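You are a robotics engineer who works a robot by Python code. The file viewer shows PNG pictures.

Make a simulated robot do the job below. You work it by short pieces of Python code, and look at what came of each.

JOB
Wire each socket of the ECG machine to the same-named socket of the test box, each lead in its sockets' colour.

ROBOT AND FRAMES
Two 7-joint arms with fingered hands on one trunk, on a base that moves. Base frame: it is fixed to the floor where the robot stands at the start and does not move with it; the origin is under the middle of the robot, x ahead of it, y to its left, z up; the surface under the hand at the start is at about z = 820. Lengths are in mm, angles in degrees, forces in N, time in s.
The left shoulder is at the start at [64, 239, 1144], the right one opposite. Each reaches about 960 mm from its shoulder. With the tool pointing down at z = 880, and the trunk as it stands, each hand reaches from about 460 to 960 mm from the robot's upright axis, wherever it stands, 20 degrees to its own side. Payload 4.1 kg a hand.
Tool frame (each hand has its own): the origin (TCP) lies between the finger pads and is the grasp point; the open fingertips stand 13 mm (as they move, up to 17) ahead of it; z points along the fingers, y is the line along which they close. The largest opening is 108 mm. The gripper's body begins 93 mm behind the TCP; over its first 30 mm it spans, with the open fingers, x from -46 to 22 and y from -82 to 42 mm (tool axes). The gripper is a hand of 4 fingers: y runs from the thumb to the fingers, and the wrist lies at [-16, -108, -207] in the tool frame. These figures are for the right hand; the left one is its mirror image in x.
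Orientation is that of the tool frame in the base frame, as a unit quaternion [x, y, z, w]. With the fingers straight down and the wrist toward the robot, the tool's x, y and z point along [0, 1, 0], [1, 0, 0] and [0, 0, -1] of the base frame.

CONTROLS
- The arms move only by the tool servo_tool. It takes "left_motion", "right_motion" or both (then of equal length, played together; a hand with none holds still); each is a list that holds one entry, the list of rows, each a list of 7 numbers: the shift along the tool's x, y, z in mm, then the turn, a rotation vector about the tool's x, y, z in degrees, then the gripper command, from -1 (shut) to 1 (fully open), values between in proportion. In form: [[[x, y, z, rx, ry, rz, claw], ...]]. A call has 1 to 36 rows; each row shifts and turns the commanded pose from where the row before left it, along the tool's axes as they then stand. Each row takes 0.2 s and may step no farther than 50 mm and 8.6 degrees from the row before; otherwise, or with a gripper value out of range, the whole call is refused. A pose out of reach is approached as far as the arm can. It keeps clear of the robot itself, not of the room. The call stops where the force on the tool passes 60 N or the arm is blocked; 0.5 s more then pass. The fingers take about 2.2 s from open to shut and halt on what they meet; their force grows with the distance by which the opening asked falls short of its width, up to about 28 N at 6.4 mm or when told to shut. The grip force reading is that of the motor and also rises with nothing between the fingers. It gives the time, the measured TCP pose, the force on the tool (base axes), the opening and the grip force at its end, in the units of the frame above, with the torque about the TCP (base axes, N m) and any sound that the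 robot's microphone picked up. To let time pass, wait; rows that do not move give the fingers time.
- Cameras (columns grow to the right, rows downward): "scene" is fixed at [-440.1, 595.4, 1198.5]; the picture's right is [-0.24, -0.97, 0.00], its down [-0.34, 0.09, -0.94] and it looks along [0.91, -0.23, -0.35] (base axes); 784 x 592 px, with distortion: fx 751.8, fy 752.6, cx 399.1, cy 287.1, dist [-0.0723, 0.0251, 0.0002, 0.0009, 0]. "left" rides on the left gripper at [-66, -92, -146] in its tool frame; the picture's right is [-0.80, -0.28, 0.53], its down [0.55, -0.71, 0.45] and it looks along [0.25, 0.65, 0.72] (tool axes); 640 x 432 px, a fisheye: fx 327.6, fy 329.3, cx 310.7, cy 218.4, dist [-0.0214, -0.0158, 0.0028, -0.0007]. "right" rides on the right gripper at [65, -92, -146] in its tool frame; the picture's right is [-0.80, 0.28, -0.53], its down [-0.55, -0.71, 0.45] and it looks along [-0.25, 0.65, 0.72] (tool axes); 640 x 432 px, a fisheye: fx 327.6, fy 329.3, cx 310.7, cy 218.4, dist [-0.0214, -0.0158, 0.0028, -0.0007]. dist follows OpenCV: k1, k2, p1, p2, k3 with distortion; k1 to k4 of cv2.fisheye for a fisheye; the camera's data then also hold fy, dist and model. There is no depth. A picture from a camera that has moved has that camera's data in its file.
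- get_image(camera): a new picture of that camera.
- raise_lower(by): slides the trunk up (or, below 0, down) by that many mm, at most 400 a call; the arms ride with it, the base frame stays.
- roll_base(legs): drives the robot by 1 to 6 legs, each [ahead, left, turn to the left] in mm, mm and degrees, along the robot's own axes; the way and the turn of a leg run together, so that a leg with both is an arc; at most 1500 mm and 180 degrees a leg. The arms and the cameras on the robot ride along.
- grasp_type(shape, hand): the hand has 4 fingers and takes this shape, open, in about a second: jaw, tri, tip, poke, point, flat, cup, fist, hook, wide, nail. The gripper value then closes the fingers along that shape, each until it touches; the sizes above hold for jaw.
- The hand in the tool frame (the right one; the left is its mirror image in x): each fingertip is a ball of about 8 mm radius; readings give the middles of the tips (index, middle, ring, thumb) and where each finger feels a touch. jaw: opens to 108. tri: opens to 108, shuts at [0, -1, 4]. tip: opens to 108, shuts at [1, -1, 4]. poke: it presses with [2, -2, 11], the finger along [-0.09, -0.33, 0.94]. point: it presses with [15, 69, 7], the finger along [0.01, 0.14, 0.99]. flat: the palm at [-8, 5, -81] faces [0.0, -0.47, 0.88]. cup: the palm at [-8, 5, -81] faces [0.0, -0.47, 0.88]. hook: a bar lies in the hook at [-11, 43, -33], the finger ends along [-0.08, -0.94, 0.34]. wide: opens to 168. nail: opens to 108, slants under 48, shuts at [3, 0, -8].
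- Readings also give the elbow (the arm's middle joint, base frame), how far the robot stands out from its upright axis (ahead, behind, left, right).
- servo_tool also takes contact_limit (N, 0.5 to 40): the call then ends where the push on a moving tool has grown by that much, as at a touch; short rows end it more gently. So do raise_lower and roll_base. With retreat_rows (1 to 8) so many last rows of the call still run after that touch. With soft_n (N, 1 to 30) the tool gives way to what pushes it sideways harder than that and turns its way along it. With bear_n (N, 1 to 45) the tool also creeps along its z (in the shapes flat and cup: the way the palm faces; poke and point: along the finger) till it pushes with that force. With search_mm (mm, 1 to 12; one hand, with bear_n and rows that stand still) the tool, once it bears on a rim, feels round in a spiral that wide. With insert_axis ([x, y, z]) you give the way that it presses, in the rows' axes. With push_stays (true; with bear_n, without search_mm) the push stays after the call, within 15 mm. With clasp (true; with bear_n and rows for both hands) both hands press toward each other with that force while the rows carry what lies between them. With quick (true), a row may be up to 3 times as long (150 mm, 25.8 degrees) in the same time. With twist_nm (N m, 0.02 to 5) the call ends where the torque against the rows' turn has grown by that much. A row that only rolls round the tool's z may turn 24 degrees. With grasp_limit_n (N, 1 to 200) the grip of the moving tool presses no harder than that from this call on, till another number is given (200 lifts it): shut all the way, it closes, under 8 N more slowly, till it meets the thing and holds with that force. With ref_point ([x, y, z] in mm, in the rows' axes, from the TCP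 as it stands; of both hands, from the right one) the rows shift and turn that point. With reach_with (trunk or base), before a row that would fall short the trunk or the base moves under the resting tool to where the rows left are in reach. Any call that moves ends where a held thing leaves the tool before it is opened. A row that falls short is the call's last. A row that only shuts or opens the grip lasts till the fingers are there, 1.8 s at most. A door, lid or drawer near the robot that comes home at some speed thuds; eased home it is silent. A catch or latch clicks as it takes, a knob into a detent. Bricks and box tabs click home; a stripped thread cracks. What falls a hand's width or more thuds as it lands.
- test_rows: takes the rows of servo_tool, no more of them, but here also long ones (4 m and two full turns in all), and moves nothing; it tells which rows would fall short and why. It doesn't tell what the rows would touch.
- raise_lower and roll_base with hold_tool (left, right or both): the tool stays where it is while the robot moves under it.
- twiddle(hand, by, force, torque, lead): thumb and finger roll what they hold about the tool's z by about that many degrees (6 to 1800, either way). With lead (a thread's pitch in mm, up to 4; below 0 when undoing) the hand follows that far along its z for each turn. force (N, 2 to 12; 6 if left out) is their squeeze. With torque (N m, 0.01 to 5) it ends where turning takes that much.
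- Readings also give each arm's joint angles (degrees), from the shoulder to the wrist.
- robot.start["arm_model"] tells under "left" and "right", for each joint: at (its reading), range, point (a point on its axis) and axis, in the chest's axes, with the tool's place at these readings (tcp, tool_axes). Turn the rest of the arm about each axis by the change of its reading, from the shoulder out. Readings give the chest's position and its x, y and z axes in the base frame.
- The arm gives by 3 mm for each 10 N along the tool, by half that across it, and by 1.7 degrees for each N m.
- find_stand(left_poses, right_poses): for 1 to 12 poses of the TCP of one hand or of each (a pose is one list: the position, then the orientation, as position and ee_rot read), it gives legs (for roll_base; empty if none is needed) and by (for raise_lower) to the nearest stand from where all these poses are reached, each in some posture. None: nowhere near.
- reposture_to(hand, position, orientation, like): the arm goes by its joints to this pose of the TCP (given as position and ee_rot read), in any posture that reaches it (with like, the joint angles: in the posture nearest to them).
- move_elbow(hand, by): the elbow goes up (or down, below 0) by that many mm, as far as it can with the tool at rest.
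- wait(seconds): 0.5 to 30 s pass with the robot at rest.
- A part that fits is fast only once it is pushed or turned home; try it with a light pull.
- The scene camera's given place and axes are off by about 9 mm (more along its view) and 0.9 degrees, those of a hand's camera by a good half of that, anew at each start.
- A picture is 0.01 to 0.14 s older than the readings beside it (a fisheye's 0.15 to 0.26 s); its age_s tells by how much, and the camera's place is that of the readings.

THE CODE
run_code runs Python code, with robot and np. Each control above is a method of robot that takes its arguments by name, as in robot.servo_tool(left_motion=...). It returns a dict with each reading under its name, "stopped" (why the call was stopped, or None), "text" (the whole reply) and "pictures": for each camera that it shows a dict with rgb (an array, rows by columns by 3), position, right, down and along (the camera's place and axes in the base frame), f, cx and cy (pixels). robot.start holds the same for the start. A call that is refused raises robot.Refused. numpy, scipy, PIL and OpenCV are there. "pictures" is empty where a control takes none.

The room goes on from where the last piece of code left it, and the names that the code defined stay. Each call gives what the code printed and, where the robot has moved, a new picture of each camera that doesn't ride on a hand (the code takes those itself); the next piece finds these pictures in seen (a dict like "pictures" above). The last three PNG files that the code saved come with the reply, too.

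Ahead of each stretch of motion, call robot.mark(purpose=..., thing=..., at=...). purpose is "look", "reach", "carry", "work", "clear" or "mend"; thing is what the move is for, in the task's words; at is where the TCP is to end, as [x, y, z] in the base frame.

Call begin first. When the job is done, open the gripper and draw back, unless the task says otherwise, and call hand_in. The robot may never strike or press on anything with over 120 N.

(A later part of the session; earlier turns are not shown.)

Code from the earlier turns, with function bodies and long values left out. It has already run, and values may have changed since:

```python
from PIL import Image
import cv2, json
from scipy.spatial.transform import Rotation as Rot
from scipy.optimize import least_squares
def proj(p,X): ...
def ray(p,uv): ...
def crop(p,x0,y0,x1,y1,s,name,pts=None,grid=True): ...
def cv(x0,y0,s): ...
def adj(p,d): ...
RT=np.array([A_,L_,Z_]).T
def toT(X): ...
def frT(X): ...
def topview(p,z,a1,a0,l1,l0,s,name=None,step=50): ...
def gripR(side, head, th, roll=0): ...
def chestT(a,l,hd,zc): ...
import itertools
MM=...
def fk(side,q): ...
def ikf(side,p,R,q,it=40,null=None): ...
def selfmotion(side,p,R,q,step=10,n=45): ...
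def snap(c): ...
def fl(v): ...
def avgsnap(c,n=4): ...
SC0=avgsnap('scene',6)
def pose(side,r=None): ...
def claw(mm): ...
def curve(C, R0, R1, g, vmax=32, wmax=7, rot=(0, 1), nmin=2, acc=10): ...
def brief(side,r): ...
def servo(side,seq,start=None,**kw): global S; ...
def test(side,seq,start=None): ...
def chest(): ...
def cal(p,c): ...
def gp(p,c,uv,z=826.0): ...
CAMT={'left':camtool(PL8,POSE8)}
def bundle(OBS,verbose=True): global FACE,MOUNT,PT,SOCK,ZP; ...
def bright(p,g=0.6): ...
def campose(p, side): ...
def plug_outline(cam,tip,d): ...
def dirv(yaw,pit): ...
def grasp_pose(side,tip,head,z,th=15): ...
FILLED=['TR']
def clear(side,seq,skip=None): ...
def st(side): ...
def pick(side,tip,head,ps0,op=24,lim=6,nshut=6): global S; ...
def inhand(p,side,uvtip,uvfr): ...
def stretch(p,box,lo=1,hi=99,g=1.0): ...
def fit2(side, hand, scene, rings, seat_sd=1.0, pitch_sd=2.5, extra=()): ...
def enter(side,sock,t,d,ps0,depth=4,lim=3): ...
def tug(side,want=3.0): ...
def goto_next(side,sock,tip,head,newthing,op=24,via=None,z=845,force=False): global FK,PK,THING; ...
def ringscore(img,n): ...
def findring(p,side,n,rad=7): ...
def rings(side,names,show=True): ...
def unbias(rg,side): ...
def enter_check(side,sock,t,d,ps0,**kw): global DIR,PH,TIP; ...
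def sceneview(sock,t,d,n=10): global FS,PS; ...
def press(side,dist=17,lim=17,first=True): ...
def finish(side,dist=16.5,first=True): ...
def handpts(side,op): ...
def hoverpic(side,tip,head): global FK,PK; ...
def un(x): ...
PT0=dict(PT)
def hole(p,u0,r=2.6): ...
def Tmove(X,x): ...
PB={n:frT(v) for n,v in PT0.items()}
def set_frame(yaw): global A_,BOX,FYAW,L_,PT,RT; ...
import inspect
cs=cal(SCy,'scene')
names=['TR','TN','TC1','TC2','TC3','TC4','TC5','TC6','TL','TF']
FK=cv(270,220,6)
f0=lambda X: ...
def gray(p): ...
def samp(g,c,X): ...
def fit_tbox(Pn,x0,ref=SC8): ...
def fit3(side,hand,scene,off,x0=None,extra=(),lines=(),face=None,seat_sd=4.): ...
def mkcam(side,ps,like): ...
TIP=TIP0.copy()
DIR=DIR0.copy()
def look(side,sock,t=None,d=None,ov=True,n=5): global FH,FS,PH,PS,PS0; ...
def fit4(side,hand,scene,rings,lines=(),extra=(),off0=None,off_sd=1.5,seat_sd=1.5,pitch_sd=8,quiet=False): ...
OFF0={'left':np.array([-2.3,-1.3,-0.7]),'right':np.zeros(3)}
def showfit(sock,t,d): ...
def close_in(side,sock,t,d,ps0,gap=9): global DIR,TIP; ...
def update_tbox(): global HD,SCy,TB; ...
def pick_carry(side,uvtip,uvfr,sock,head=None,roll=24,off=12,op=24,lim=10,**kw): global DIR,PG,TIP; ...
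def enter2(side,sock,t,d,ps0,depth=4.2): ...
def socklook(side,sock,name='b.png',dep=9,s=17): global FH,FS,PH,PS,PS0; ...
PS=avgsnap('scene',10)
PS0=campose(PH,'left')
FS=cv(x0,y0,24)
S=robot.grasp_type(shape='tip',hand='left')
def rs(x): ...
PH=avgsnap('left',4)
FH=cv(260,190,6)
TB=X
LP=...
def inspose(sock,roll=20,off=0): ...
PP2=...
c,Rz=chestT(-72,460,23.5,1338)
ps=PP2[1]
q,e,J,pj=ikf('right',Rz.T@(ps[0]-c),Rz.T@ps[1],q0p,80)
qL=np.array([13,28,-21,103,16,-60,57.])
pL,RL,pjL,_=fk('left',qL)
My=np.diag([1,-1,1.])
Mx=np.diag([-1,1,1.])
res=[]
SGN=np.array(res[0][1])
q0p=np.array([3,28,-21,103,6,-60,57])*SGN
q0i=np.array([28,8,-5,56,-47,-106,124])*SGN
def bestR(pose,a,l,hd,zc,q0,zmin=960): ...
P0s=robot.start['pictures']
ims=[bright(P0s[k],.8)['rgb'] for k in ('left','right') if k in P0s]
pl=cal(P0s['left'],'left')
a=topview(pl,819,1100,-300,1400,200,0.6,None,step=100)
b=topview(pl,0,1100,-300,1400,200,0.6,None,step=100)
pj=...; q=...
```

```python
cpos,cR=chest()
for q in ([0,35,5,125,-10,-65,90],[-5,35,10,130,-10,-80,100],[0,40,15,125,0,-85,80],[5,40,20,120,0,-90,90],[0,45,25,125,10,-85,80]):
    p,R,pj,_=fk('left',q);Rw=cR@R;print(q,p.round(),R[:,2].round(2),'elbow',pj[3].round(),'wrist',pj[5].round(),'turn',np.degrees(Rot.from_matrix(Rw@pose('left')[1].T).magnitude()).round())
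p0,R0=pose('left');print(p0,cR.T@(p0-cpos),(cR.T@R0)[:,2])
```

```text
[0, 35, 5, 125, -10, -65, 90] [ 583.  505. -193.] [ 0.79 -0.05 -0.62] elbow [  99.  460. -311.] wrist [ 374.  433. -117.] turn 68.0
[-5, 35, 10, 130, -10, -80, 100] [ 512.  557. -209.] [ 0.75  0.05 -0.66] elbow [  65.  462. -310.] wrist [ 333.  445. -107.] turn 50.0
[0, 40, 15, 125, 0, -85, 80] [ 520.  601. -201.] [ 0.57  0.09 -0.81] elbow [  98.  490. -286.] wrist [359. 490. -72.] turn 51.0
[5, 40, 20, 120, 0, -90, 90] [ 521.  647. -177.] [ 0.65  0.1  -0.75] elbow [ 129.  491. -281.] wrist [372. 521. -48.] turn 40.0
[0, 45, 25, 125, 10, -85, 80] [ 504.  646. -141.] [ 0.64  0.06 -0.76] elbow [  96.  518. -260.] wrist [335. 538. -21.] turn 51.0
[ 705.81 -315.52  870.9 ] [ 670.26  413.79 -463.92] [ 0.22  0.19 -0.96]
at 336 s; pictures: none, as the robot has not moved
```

```python
p,R,pj,_=fk('left',[-5,33,7,130,-10,-80,100]);tgt=cpos+cR@p;Rt=cR@R
p0,R0=pose('left');u=-R0[:,2];a=p0+[0.3,0,0.5];g=claw(21)
seq=[(a,R0,g),(a,R0,g),(a+u*5,R0,g),(a+u*15,R0,g)];b=a+u*15
seq+=curve([b,b+u*60+[-15,0,10],tgt+[50,-20,-90],tgt],R0,Rt,claw(40),vmax=38,wmax=6.5,rot=(0.12,1.0),acc=12)
seq[4]=(seq[4][0],seq[4][1],g)
print(len(seq),tgt,test('left',seq).split('\n')[0])
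if 'every row' in test('left',seq):
    robot.mark(purpose="clear",thing="yellow lead's plug in socket L",at=fl(frT(tgt)))
    servo('left',seq);FILLED.append('TL')
    SCy=avgsnap('scene',8);X=fit_tbox(SCy,TB,SC0);print(X-TB);TB=X
    for n in names:PB[n]=f0(Tmove(PT0[n],TB))
    set_frame(FYAW)
    ax=f0(Tmove([0,0,0.],TB)-Tmove([28,0,0.],TB))
    crop(bright(SCy,.8),420,180,590,260,6,'a.png',pts=proj(cs,[PB[n]+ax for n in names]))
    PLx=avgsnap('left',2);Image.fromarray(bright(PLx,.8)['rgb']).save('b.png')
```

```text
16 [ 614.38 -147.62 1101.87] every row is in reach
t 340.3 stop None T [ 609.02 -147.68 1101.4 ] F [ 0.18 -0.08  0.1 ] gap 39.0 gf 0.1 q [ -4.  28.  10. 131. -11. -81.  93.] elb [ 160.  -69. 1002.] chest z 1339.4
   err [-5.36 -0.06 -0.47] [-0.06  0.33 -0.11]
[ 13.03 -12.29   4.24   1.06] 8.320588948732624 21.23632591393951 [0.07 0.08 0.02 0.01]
[ 0.02 -0.06 -0.04]
at 340 s; pictures: scene, a.png, b.png
```

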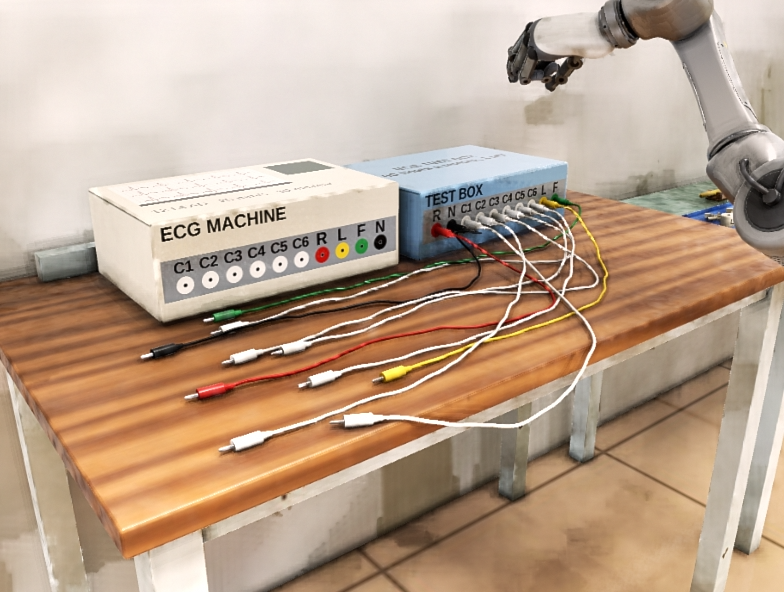

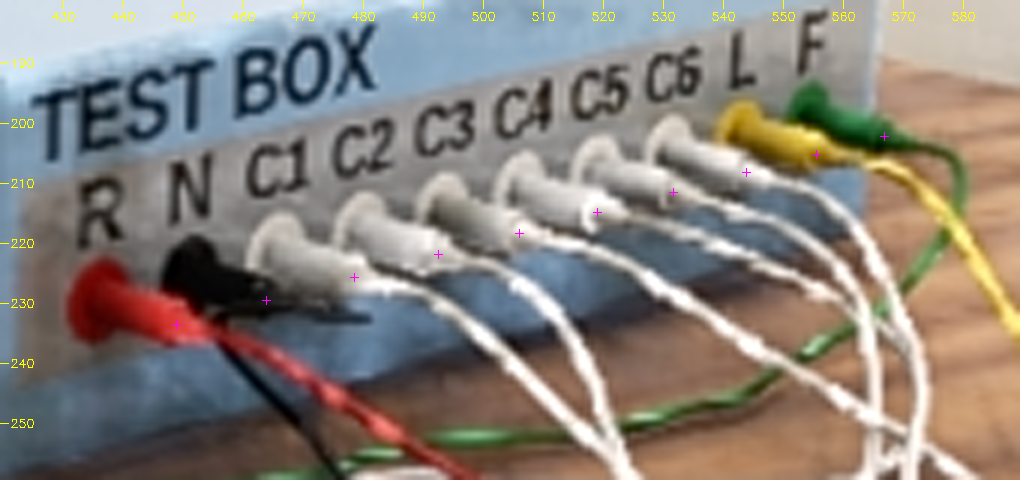

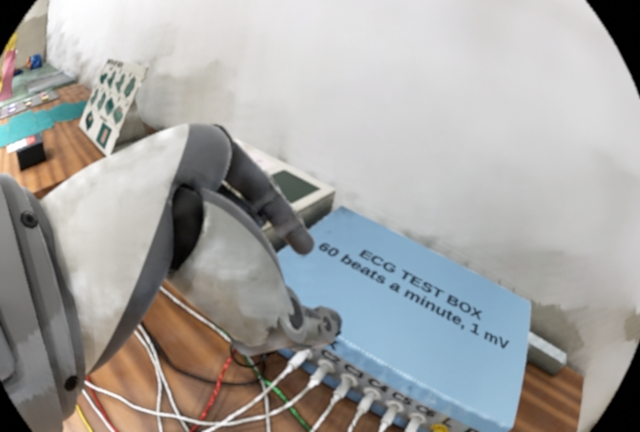

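```python
bx=S['robot x, y, heading'];b0=toT([bx[0],bx[1],0])[:2];h0=bx[2]-FYAW;print(b0,h0)
b2=np.array([-120,385.]);h2=47.;b1=np.array([-125,130.])
r2=lambda a:np.array([[np.cos(np.radians(a)),-np.sin(np.radians(a))],[np.sin(np.radians(a)),np.cos(np.radians(a))]])
l1=r2(-h0)@(b1-b0);th=h2-h0;ch_=r2(-h0)@(b2-b1);l2=r2(-th/2)@ch_*(np.radians(th)/2)/np.sin(np.radians(th)/2)
legs=[[float(l1[0]),float(l1[1]),0.],[float(l2[0]),float(l2[1]),float(th)]];print(legs)
THING="black lead's plug"
robot.mark(purpose="reach",thing=THING,at=fl(frT([619,431,821])))
S=robot.roll_base(legs=legs)
bx=S['robot x, y, heading'];print(S['stopped'],toT([bx[0],bx[1],0])[:2],bx[2]-FYAW,S['time'] if 'time' in S else '')
brief('left',S);brief('right',S)
PRx=avgsnap('right',2);PLx=avgsnap('left',2);Image.fromarray(np.hstack([bright(PLx,.8)['rgb'],bright(PRx,.8)['rgb']])).save('a.png')
```

```text
[ -74.87 -423.88] -23.556666999999997
[[-267.30819422532716, 487.6860128709908, 0.0], [60.44865866108254, 265.1025035721268, 70.556667]]
None [-125.22  382.81] 47.343333 346.8
t 346.8 stop None T [-160.81 1117.75 1102.  ] F [ 0.63 -0.06 -0.7 ] gap 39.0 gf 0.0 q [ -4.  28.  10. 131. -11. -81.  93.] elb [-382.  722.  998.] chest z 1339.1
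t 346.8 stop None T [ 279.5   844.63 1346.4 ] F [ 0.58 -0.91  0.3 ] gap 107.7 gf 0.0 q [  98.   37.  -55.   89. -112.  100. -113.] elb [ 415.  503. 1462.] chest z 1339.1
at 347 s; pictures: scene, a.png
```

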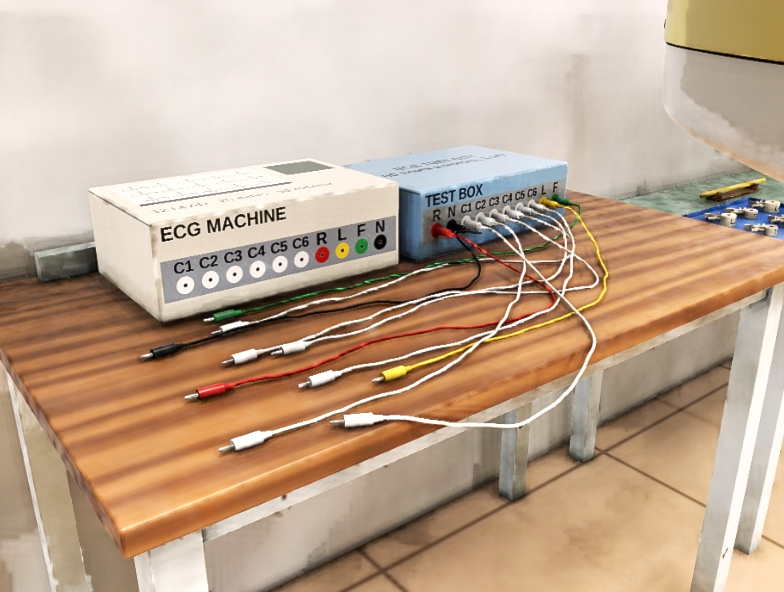

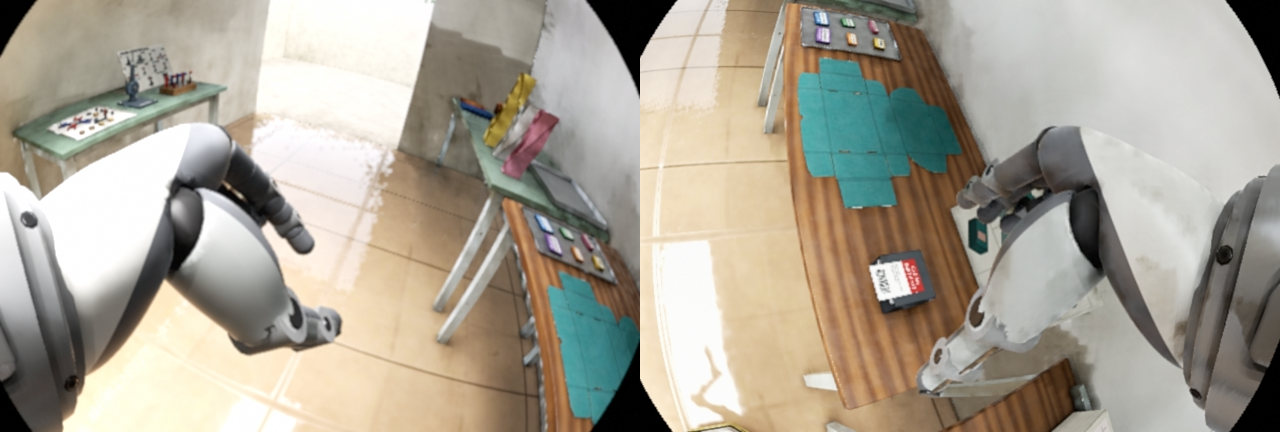

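```python
cpos,cR=chest();qn=np.array(S['right_joint angles'])
Rp=gripR('right',88,15)
for tg in ([560,440,1040],[570,440,1000]):
    tg=np.array(tg,float)
    q,e,J,pj=ikf('right',cR.T@(tg-cpos),cR.T@Rp,[8,28,-9,115,8,-85,60],80);print(q.round(),e,'elbow',(cR@pj[3]+cpos).round())
    for f in np.linspace(0,1,9):
        p,R,pj,_=fk('right',qn+(q-qn)*f);P_=cR@p+cpos;p0=pose('right')[0];dl=tg-p0;dd=np.linalg.norm(np.cross(P_-p0,dl))/np.linalg.norm(dl)
        print('   ',P_.round(),round(dd),'wrist',(cR@pj[5]+cpos).round(),'elbow',(cR@pj[3]+cpos).round())
```

```text
[   2.   34.    5.  131.   12. -101.   65.] 0.0020374821245346337 elbow [ 295.  160. 1023.]
    [ 280.  842. 1348.] 3 wrist [ 218.  751. 1555.] elbow [ 419.  502. 1464.]
    [ 159.  865. 1352.] 97 wrist [ 244.  726. 1520.] elbow [ 441.  492. 1389.]
    [ 111.  852. 1445.] 138 wrist [ 280.  695. 1488.] elbow [ 452.  470. 1314.]
    [ 186.  824. 1547.] 175 wrist [ 322.  658. 1453.] elbow [ 452.  437. 1242.]
    [ 347.  787. 1571.] 237 wrist [ 365.  615. 1413.] elbow [ 441.  394. 1176.]
    [ 512.  734. 1488.] 271 wrist [ 404.  564. 1368.] elbow [ 419.  342. 1118.]
    [ 612.  657. 1334.] 238 wrist [ 433.  506. 1321.] elbow [ 386.  285. 1072.]
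    [ 622.  557. 1168.] 141 wrist [ 449.  442. 1275.] elbow [ 344.  223. 1040.]
    [ 560.  440. 1040.] 0 wrist [ 449.  375. 1236.] elbow [ 295.  160. 1023.]
[ -0.  32.   4. 126.  10. -93.  64.] 0.0007136041879354396 elbow [ 278.  151. 1017.]
    [ 280.  842. 1348.] 3 wrist [ 218.  751. 1555.] elbow [ 419.  502. 1464.]
    [ 164.  866. 1345.] 95 wrist [ 247.  729. 1516.] elbow [ 441.  493. 1386.]
    [ 119.  859. 1429.] 122 wrist [ 285.  701. 1480.] elbow [ 451.  471. 1309.]
    [ 192.  838. 1522.] 140 wrist [ 329.  667. 1440.] elbow [ 450.  436. 1234.]
    [ 350.  807. 1541.] 204 wrist [ 373.  625. 1395.] elbow [ 437.  392. 1166.]
    [ 515.  753. 1457.] 253 wrist [ 413.  575. 1345.] elbow [ 412.  339. 1108.]
    [ 617.  671. 1301.] 233 wrist [ 443.  515. 1291.] elbow [ 376.  279. 1062.]
    [ 632.  563. 1132.] 142 wrist [ 459.  447. 1240.] elbow [ 331.  216. 1031.]
    [ 570.  440. 1000.] 0 wrist [ 459.  375. 1196.] elbow [ 278.  151. 1017.]
at 347 s; pictures: none, as the robot has not moved
```

```python
S=robot.grasp_type(shape='nail',hand='right')
tg=np.array([570,440,1005.]);q,e,J,pj=ikf('right',cR.T@(tg-cpos),cR.T@Rp,[8,28,-9,115,8,-85,60],80)
try:
    S=robot.reposture_to(hand='right',position=fl(frT(tg)),orientation=fl(Rot.from_matrix(RT@Rp).as_quat()),like=fl(q))
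    brief('right',S);print(S['right_fingertips'])
    PK=avgsnap('right',3);Image.fromarray(bright(PK,.8)['rgb']).save('a.png')
except robot.Refused as ex:print('refused',ex)
```

```text
t 352.6 stop None T [ 569.97  441.06 1004.1 ] F [-0.25 -0.33  0.4 ] gap 103.4 gf 0.1 q [ -1.  36.   2. 127.  12. -92.  68.] elb [ 287.  133. 1031.] chest z 1339.1
[[-0.4, 57.6, 5.2], [-10.2, -3.8, -51.6], [-26.7, -8.1, -58.3], [-6.9, -60.8, 1.3]]
at 353 s; pictures: scene, a.png
```

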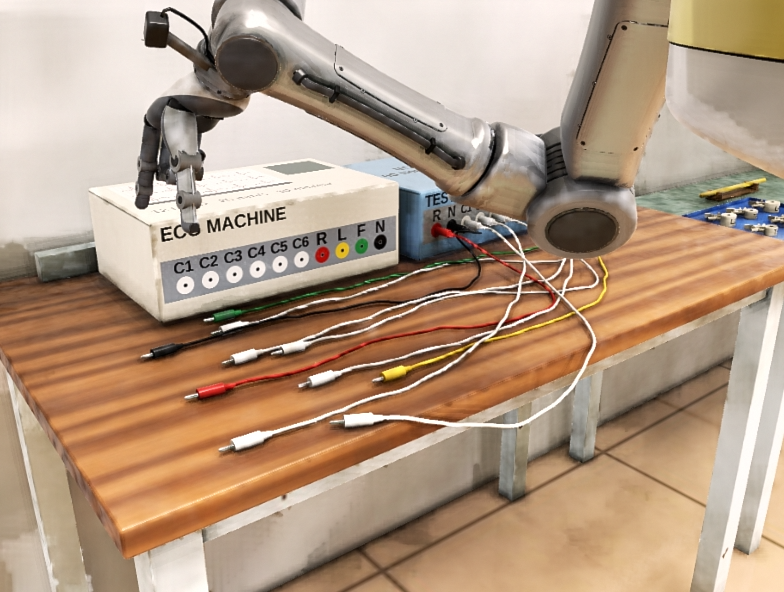

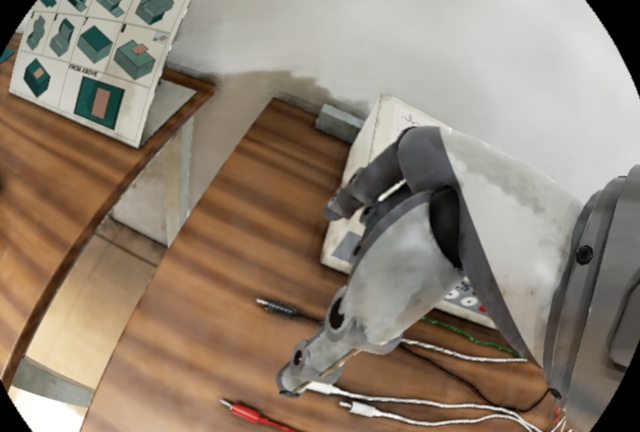

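```python
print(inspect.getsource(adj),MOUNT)
cr=cal(PK,'right')
SCy=avgsnap('scene',6)
tips={n:np.array([LP[n][0],LP[n][1],825.6]) for n in ['black','red','w3','w2']}
crop(bright(PK,.8),200,280,400,432,5,'a.png',pts=proj(cr,frT(list(tips.values()))))
crop(bright(SCy,.8),130,335,320,410,5,'b.png',pts=proj(cs,frT(list(tips.values()))))
crop(bright(PK,.8),430,270,510,330,10,'c.png',pts=proj(cr,[PB[n] for n in PB if n[0]=='M']))
```

```text
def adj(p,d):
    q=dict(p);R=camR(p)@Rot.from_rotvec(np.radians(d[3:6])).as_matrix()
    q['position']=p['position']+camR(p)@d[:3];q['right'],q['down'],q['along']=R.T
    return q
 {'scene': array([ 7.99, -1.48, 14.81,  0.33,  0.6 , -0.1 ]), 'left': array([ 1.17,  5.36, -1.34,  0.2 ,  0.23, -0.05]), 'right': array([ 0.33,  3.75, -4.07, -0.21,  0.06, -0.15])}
at 353 s; pictures: a.png, b.png, c.png
```

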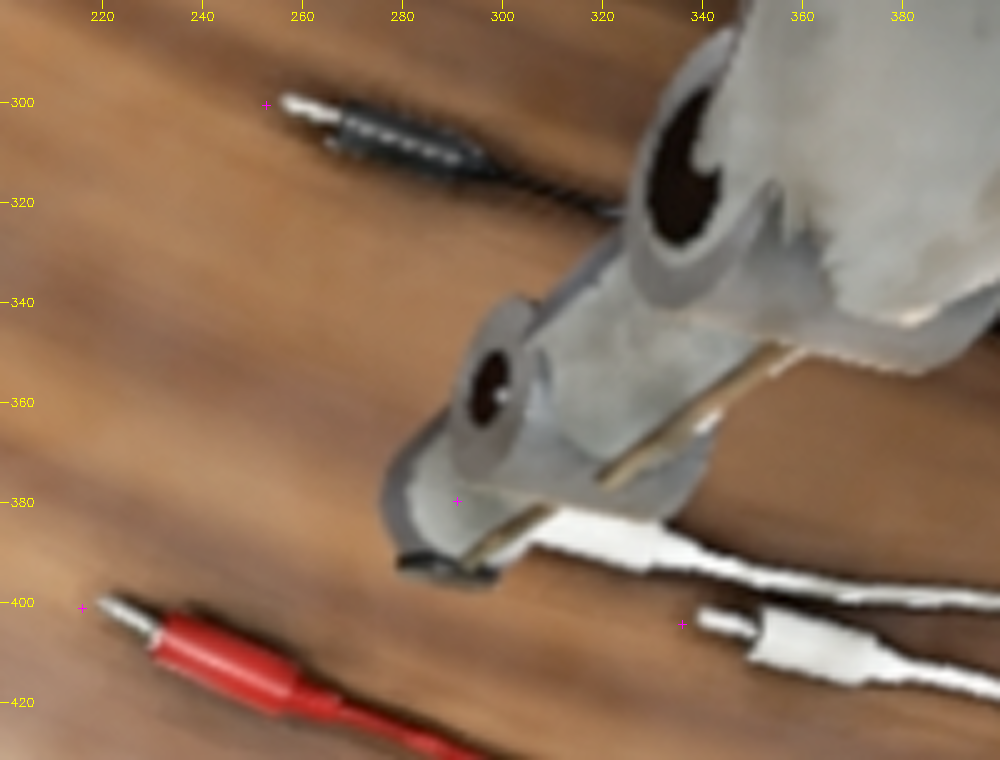

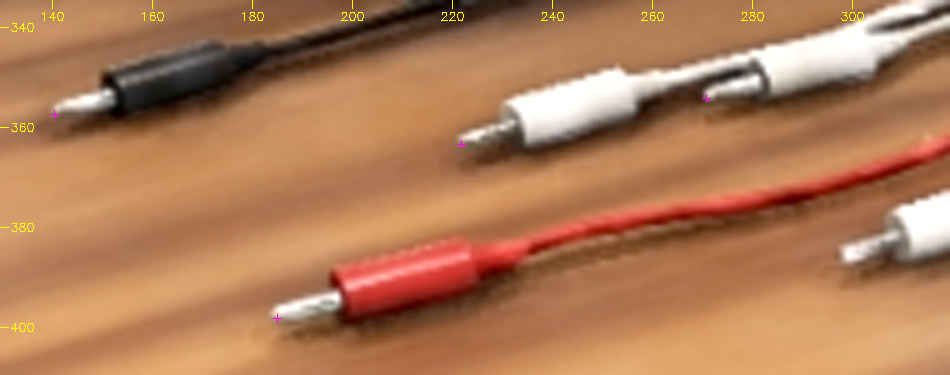

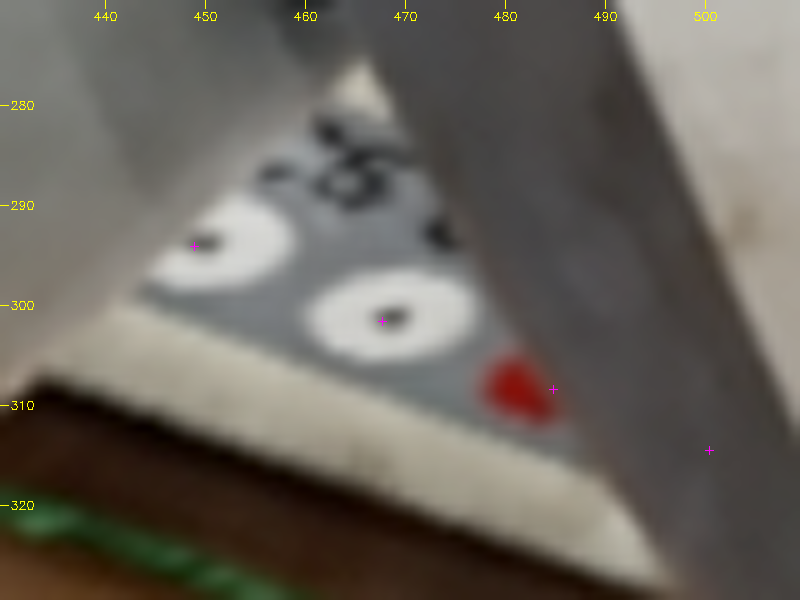

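```python
FILLED_T=list(FILLED)
tip=gp(PK,'right',(256,299.5),825.6);rr=gp(PK,'right',(294,312),825.6);h=np.degrees(np.arctan2(*(tip-rr)[[1,0]]));print(tip,h)
tipn=np.array([620,461.5,825.6]);head=h
tgt,Rp=grasp_pose('right',tipn,head,845)
p0,R0=pose('right')
seq=curve([p0,p0+[15,-3,-50],tgt+[0,0,60],tgt],R0,Rp,claw(24),vmax=24,wmax=5,acc=8)
print(len(seq),clear('right',seq),test('right',seq).split('\n')[0])
robot.mark(purpose="reach",thing=THING,at=fl(frT(tgt)))
servo('right',seq);st('right')
def hoverlook(side,tip,head):
    global PK,FK
    PK=avgsnap(side,3);x0=270 if side=='left' else 215
    crop(bright(PK,.8),x0,220,x0+140,320,6,'a.png',pts=plug_outline(cal(PK,side),np.r_[tip[:2],825.6],dirv(head,0))[:3]);FK=cv(x0,220,6)
hoverlook('right',tipn,head)
```

```text
[621.83 461.06 825.6 ] 94.03833624561157
10 {'box': (np.float64(27.8), 'rMCP', 9), 'plug': (np.float64(387.4), 'wrist', 9, 'TR')} every row is in reach
t 355.1 stop None T [622.08 423.69 847.8 ] F [ 0.56 -0.46  0.4 ] gap 24.4 gf 0.0 q [ -4.  33.  -1. 102.  12. -62.  59.] elb [ 258.  131. 1018.] chest z 1338.9
   err [-0.22 -5.15  2.8 ] [-0.46  0.31  0.07]
   tips [2.0, 19.9, -7.4] [-0.3, -21.1, -10.0] touch None []
at 355 s; pictures: scene, a.png
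```

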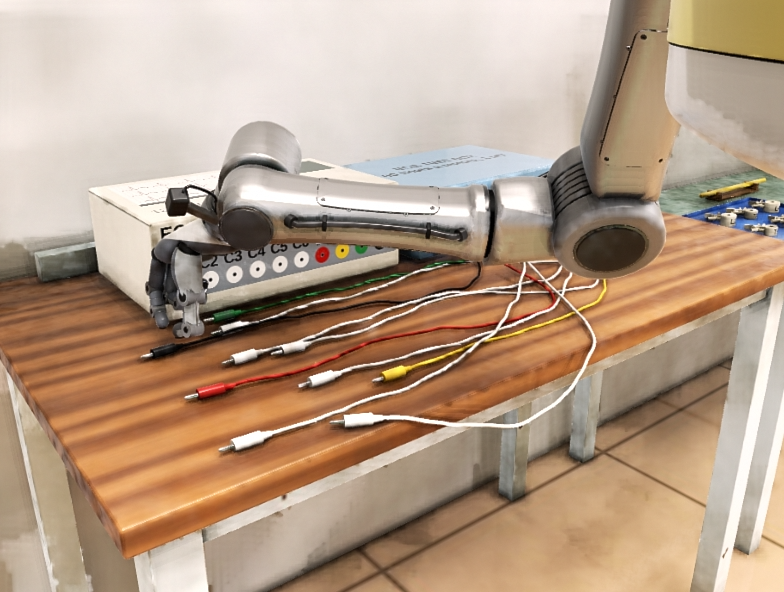

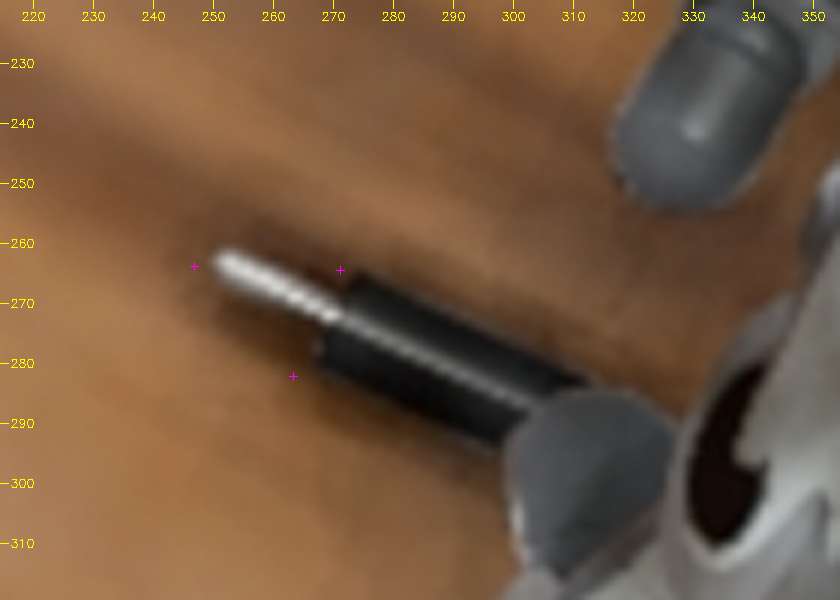

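```python
def toolproj(side,P,X):
    p0,R0=campose(P,side);return proj(cal(P,side),frT(p0+np.atleast_2d(X)@R0.T))
PLx=snap('left')
for nm,XL in [('index',[-2.0,20,-7.4]),('thumb',[0.3,-21,-10]),('tMCP',[-10,-33,-50])]:
    uL=toolproj('left',PLx,XL)[0];uR=toolproj('right',PK,np.array(XL)*[-1,1,1])[0];print(nm,uL,uR,'model shift',uR-[621.4-uL[0],uL[1]])
print(CAMT)
a=crop(bright(PK,.7),280,120,480,360,4,None)
PKl=dict(PLx);PKl['rgb']=cv2.warpAffine(PLx['rgb'],np.float32([[-1,0,621.4],[0,1,0]]),(640,432))
b=crop(bright(PKl,.7),280,120,480,360,4,None)
Image.fromarray(np.hstack([a,b])).save('b.png')
```

```text
index [294.76 242.61] [323.98 243.17] model shift [-2.66  0.55]
thumb [308.99 303.49] [309.39 303.89] model shift [-3.03  0.4 ]
tMCP [283.82 291.11] [334.13 292.34] model shift [-3.45  1.23]
{'left': (array([ -65.3,  -91.6, -148. ]), array([[-0.8 ,  0.55,  0.25],
       [-0.28, -0.71,  0.65],
       [ 0.53,  0.45,  0.72]])), 'right': (array([  65.39,  -90.91, -145.83]), array([[-0.8 , -0.55, -0.25],
       [ 0.28, -0.7 ,  0.65],
       [-0.53,  0.45,  0.72]]))}
at 355 s; pictures: b.png
```

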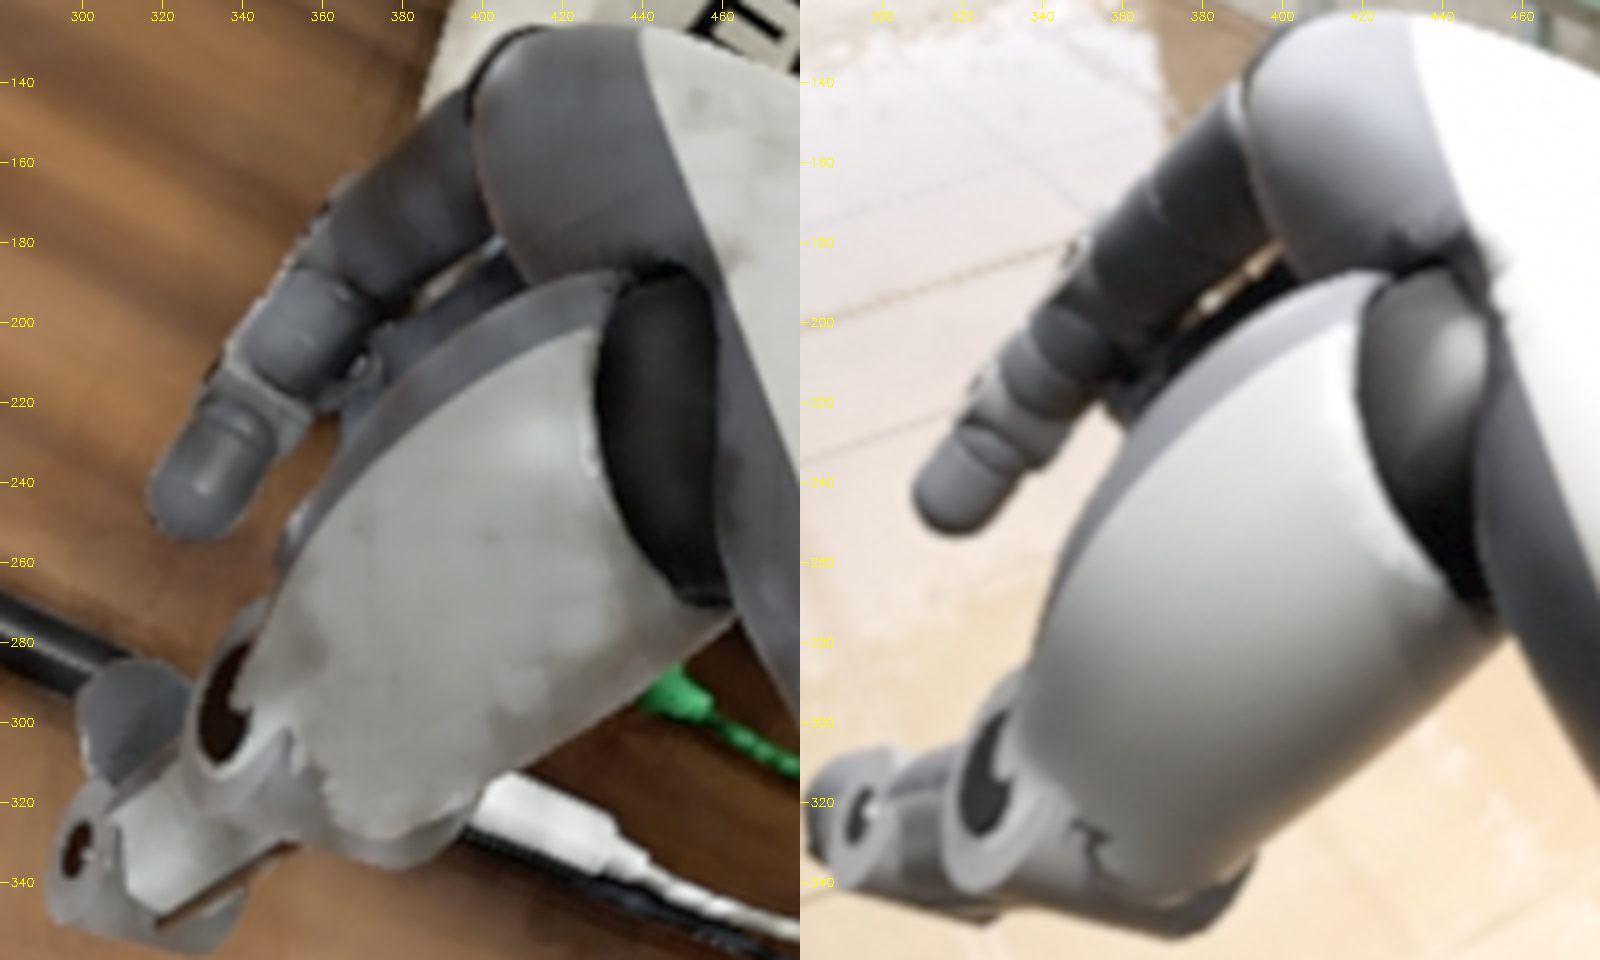

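```python
A0=bright(P0s['right'],.75);B0=dict(bright(P0s['left'],.75));B0['rgb']=cv2.warpAffine(B0['rgb'],np.float32([[-1,0,621.4],[0,1,0]]),(640,432))
a=crop(A0,260,110,630,420,3,'a.png');b=crop(B0,260,110,630,420,3,'b.png')
print(robot.start['right_fingertips'],robot.start['left_fingertips'])
```

```text
[[9.7, 61.0, 4.5], [-9.6, 61.8, 4.0], [-27.7, 62.7, -0.1], [-6.9, -60.8, 1.3]] [[-9.2, 60.8, 4.2], [9.7, 61.7, 4.4], [27.8, 61.8, 0.2], [7.0, -60.6, 1.5]]
at 355 s; pictures: a.png, b.png
```

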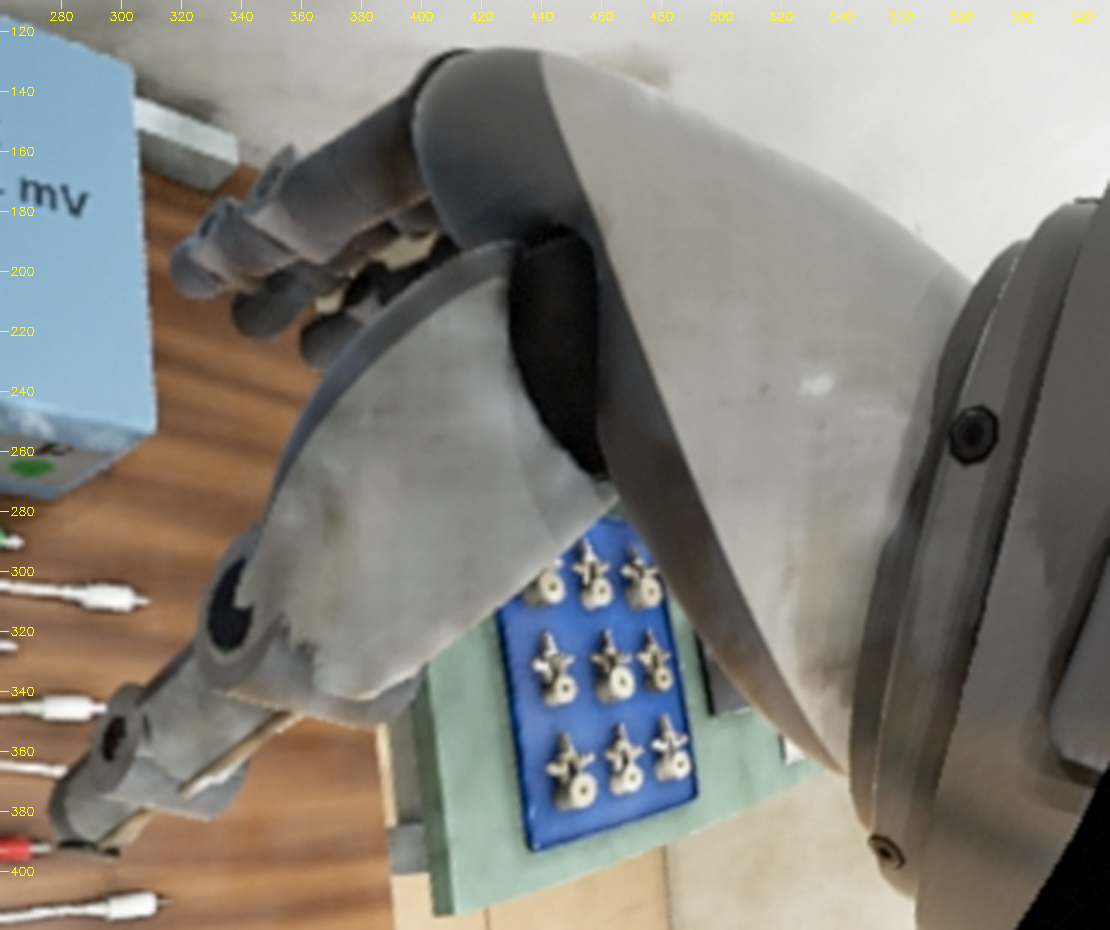

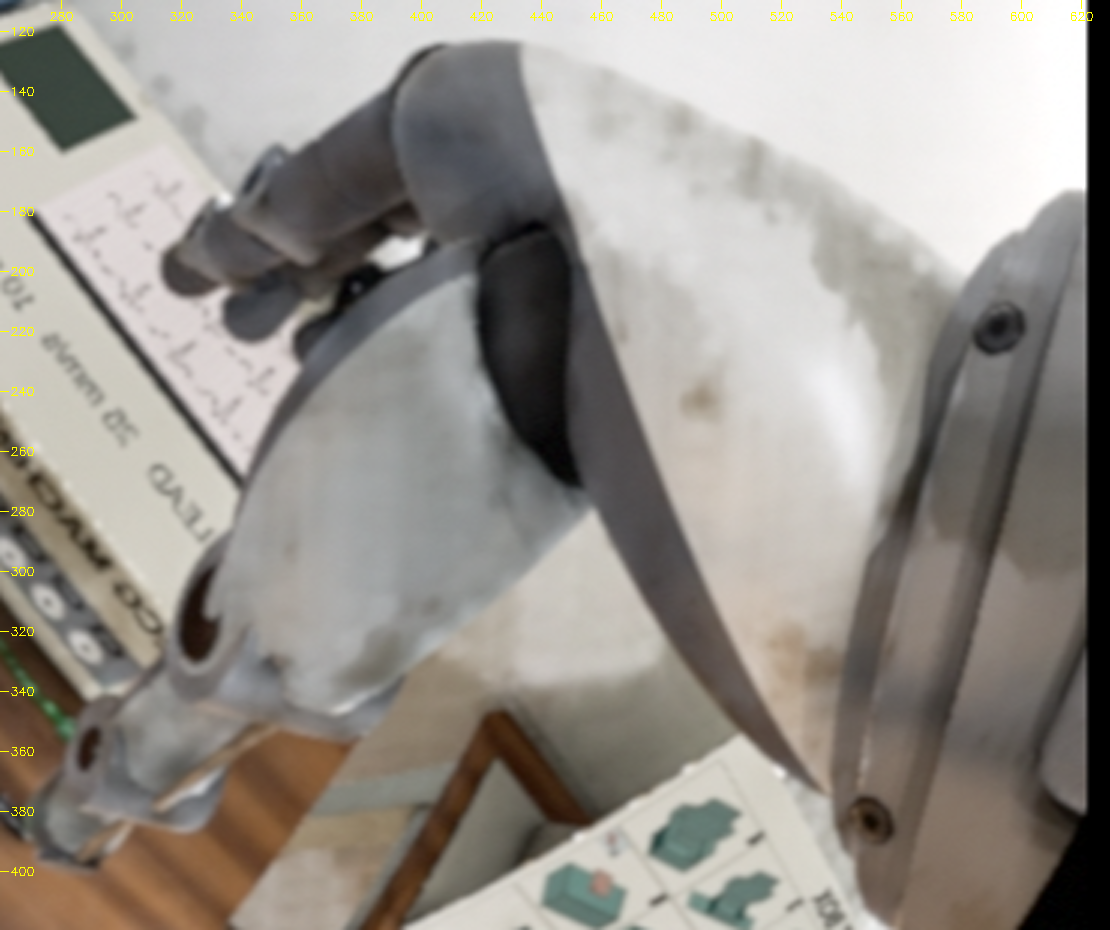

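```python
F3=cv(260,110,3)
feat=[((197,271),(188,269),221,.7),((259,312),(250,314),226,.7),((113,739),(89,747),140,.7),((228,612),(199,622),116,.7),((540,53),(521,43),135,.7),((607,478),(582,486),95,1.2),((845,772),(830,790),78,2),((50,805),(27,815),160,1.2)]
def toolcam(side,m):
    c=dict(P0s[side]);c['position']=CAMT[side][0];c['right'],c['down'],c['along']=CAMT[side][1].T;return adj(c,m)
cL=toolcam('left',MOUNT['left']);XR=[]
for r_,l_,ds,w in feat:
    u=F3(*l_);u=np.array([621.4-u[0],u[1]]);rv=ray(cL,u);rv=np.array(rv).reshape(-1,3)[0];XR.append((cL['position']+rv/np.linalg.norm(rv)*ds)*[-1,1,1])
print(np.round(XR))
m0=MOUNT['right'].copy()
def rs(m):
    c=toolcam('right',m);r=[(proj(c,X)[0]-F3(*f[0]))/f[3] for X,f in zip(XR,feat)]
    r.append((m[3:]-m0[3:])/0.25);r.append((m[:3]-m0[:3])/5);return np.concatenate(r)
s=least_squares(rs,m0);print(s.x,s.x-m0,rs(s.x).round(1))
c=toolcam('right',s.x)
for XL in ([-2.0,20,-7.4],[0.3,-21,-10]):
    uL=proj(cL,XL)[0];print(proj(c,np.array(XL)*[-1,1,1])[0]-[621.4-uL[0],uL[1]])
MR1=s.x
```

```text
[[  11.   58.    3.]
 [  -8.   58.    3.]
 [   8.  -57.  -24.]
 [  14.  -47.  -54.]
 [  16.   22. -102.]
 [   3.  -41.  -99.]
 [  -6.  -73. -120.]
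 [   4.  -65.   -1.]]
[-5.1   4.84 -5.95 -0.08  0.36 -0.17] [-5.43  1.1  -1.89  0.13  0.31 -0.02] [ 1.2 -1.3  0.5  0.5  0.1 -0.3 -0.   0.9 -0.4 -0.5 -0.7  0.7  0.1 -1.  -0.6  0.5  0.5  1.2 -0.1 -1.1  0.2 -0.4]
[ 4.62 -0.8 ]
[ 5.77 -1.83]
at 355 s; pictures: none, as the robot has not moved
```

```python
MOUNT['right']=MR1;OFF0['right']=np.array([-2.3,1.3,-0.7])
def look(side,sock,t=None,d=None,ov=True,n=6):
    global PH,PS,FH,FS,PS0
    PH=avgsnap(side,3);PS=avgsnap('scene',n);PS0=campose(PH,side)
    if t is None:t=PS0[0]+PS0[1]@TIP;d=PS0[1]@DIR
    ch=cal(PH,side)
    x0=300 if side=='left' else 215
    a=crop(bright(PH,.55),x0,210,x0+110,295,9,'a.png',pts=np.r_[plug_outline(ch,t,d)[:3],proj(ch,frT(PT[sock]))] if ov else None);FH=cv(x0,210,9)
    u=proj(cs,frT(PT[sock]))[0];x0=int(u[0])-18;y0=int(u[1])-18
    crop(bright(PS,.7),x0,y0,x0+72,y0+50,14,'b.png',pts=np.r_[plug_outline(cs,t,d)[:3],proj(cs,frT([t-d*42.5,t-d*57.5,t-d*70,PT[sock]]))] if ov else None);FS=cv(x0,y0,14)
    print('predicted socket - tip',PT[sock]-t,d)
tip=gp(PK,'right',FK(215,259),825.6);fr=gp(PK,'right',FK(336,316),825.6);h=np.degrees(np.arctan2(*(tip-fr)[[1,0]]));print(h)
e=[gp(PK,'right',FK(*q),831) for q in [(525,402),(345,322)]];h2=np.degrees(np.arctan2(*(e[1]-e[0])[[1,0]]));print(h2)
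pick_carry('right',FK(215,259),FK(336,316),'MN',head=(h+h2)/2,off=16,roll=20,lim=6,via=[535,110,905])
```

```text
93.64755689932021
94.25708253522524
[618.65 463.51 825.6 ] [619.53 449.67 825.6 ] 93.64755689932021
t 356.2 stop None T [622.66 433.48 822.3 ] F [ 0.72 -0.86 -0.1 ] gap 24.4 gf 0.0 q [ -3.  31.  -2.  97.  10. -58.  59.] elb [ 255.  141. 1009.] chest z 1338.9
   err [1.89 1.81 0.8 ] [-0.08  0.16  0.13]
t 358.5 stop None T [623.14 432.83 819.6 ] F [ 0.82 -0.36  1.9 ] gap 10.6 gf 5.3 q [ -3.  31.  -2.  97.   9. -58.  59.] elb [ 253.  143. 1012.] chest z 1338.9
   tips [2.6, 11.6, -7.8] [1.9, -12.0, -10.0] touch [[1.2, 7.0, -4.7], None, None, [0.8, -4.3, -8.7]] []
28 {'box': (np.float64(16.6), 'cam', 27), 'plug': (np.float64(79.3), 'iDIP', 27, 'TR')} every row is in reach
t 364.6 stop None T [651.96  67.47 863.8 ] F [-0.61 -0.39 -0.3 ] gap 8.1 gf 3.1 q [  1.  25.  26.  74. -36. -94. 113.] elb [258. 177. 997.] chest z 1339.3
   err [ 0.32  2.19 -2.38] [0.03 0.07 0.07]
   tips [2.6, 11.6, -7.8] [1.9, -11.9, -8.5] touch [[1.6, 5.6, -6.0], None, None, [1.0, -6.2, -6.9]] []
predicted socket - tip [15.36 -2.77  3.65] [1. 0. 0.]
at 365 s; pictures: scene, c.png, a.png, b.png
```

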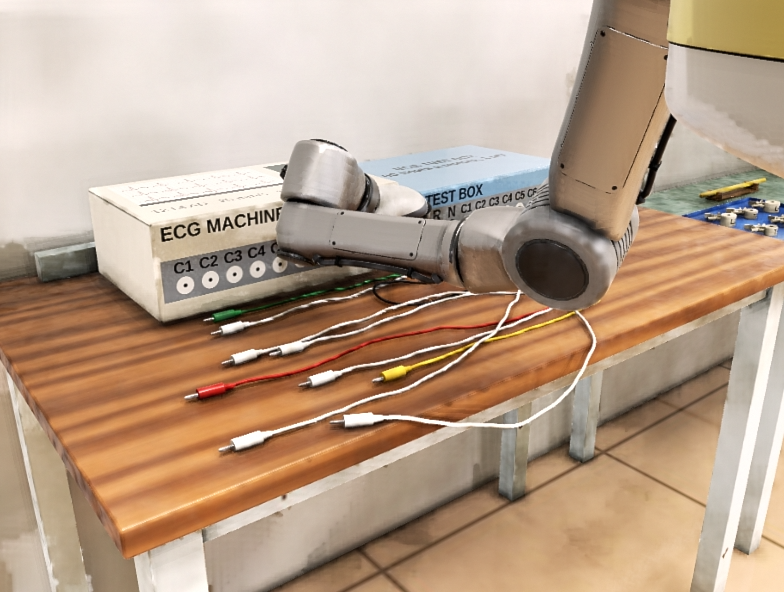

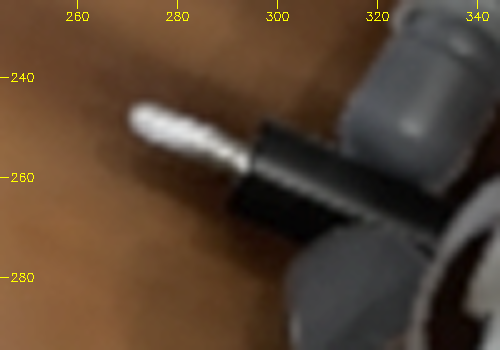

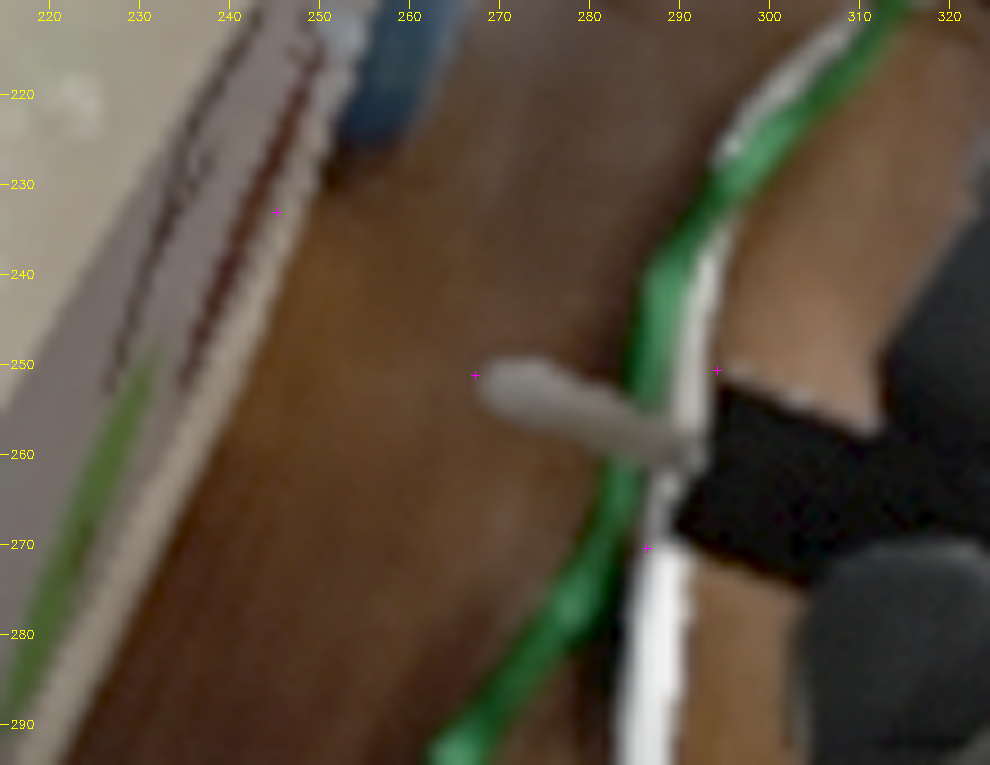

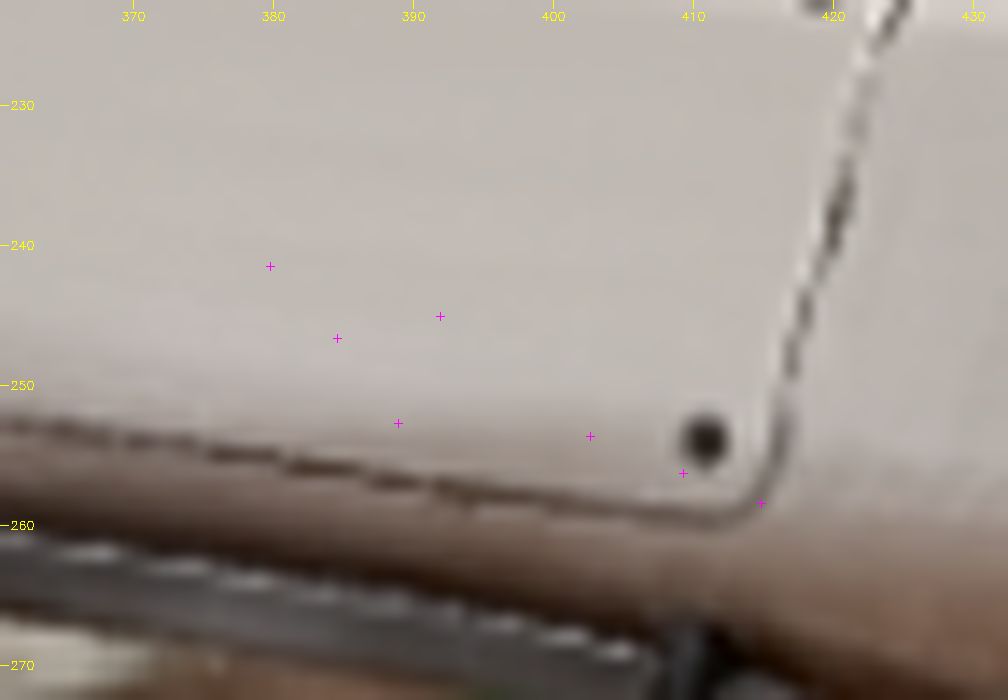

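```python
cpos,cR=chest();qn=np.array(S['right_joint angles'])
p,R,pj,ax=fk('right',qn);W=pj@cR.T+cpos;print(W.round(),(ax@cR.T).round(2))
axw=ax@cR.T
fa=np.array([W[4]+axw[4]*s for s in np.linspace(-350,150,11)])
crop(PS,250,120,650,330,2,'b.png',pts=np.r_[proj(cs,frT(W)),proj(cs,frT(fa))])
print(proj(cs,frT(W)).round())
crop(bright(PH,.55),120,190,400,432,4,'a.png',pts=proj(cal(PH,'right'),frT([PT[n] for n in ['MN','MF','ML','MR']])))
```

```text
[[  51.  316. 1339.]
 [ 105.  267. 1339.]
 [ 143.  235. 1235.]
 [ 258.  175.  999.]
 [ 361.  196.  965.]
 [ 587.  234. 1009.]
 [ 597.  188.  980.]] [[ 0.7  -0.65  0.29]
 [-0.67 -0.74 -0.02]
 [ 0.33 -0.27 -0.9 ]
 [ 0.31 -0.88  0.37]
 [ 0.95  0.31 -0.05]
 [ 0.2  -0.49  0.85]
 [ 0.18 -0.83 -0.52]]
[[ 788. -313.]
 [ 732. -259.]
 [ 681.  -51.]
 [ 573.  238.]
 [ 477.  251.]
 [ 322.  175.]
 [ 350.  192.]]
at 365 s; pictures: b.png, a.png
```

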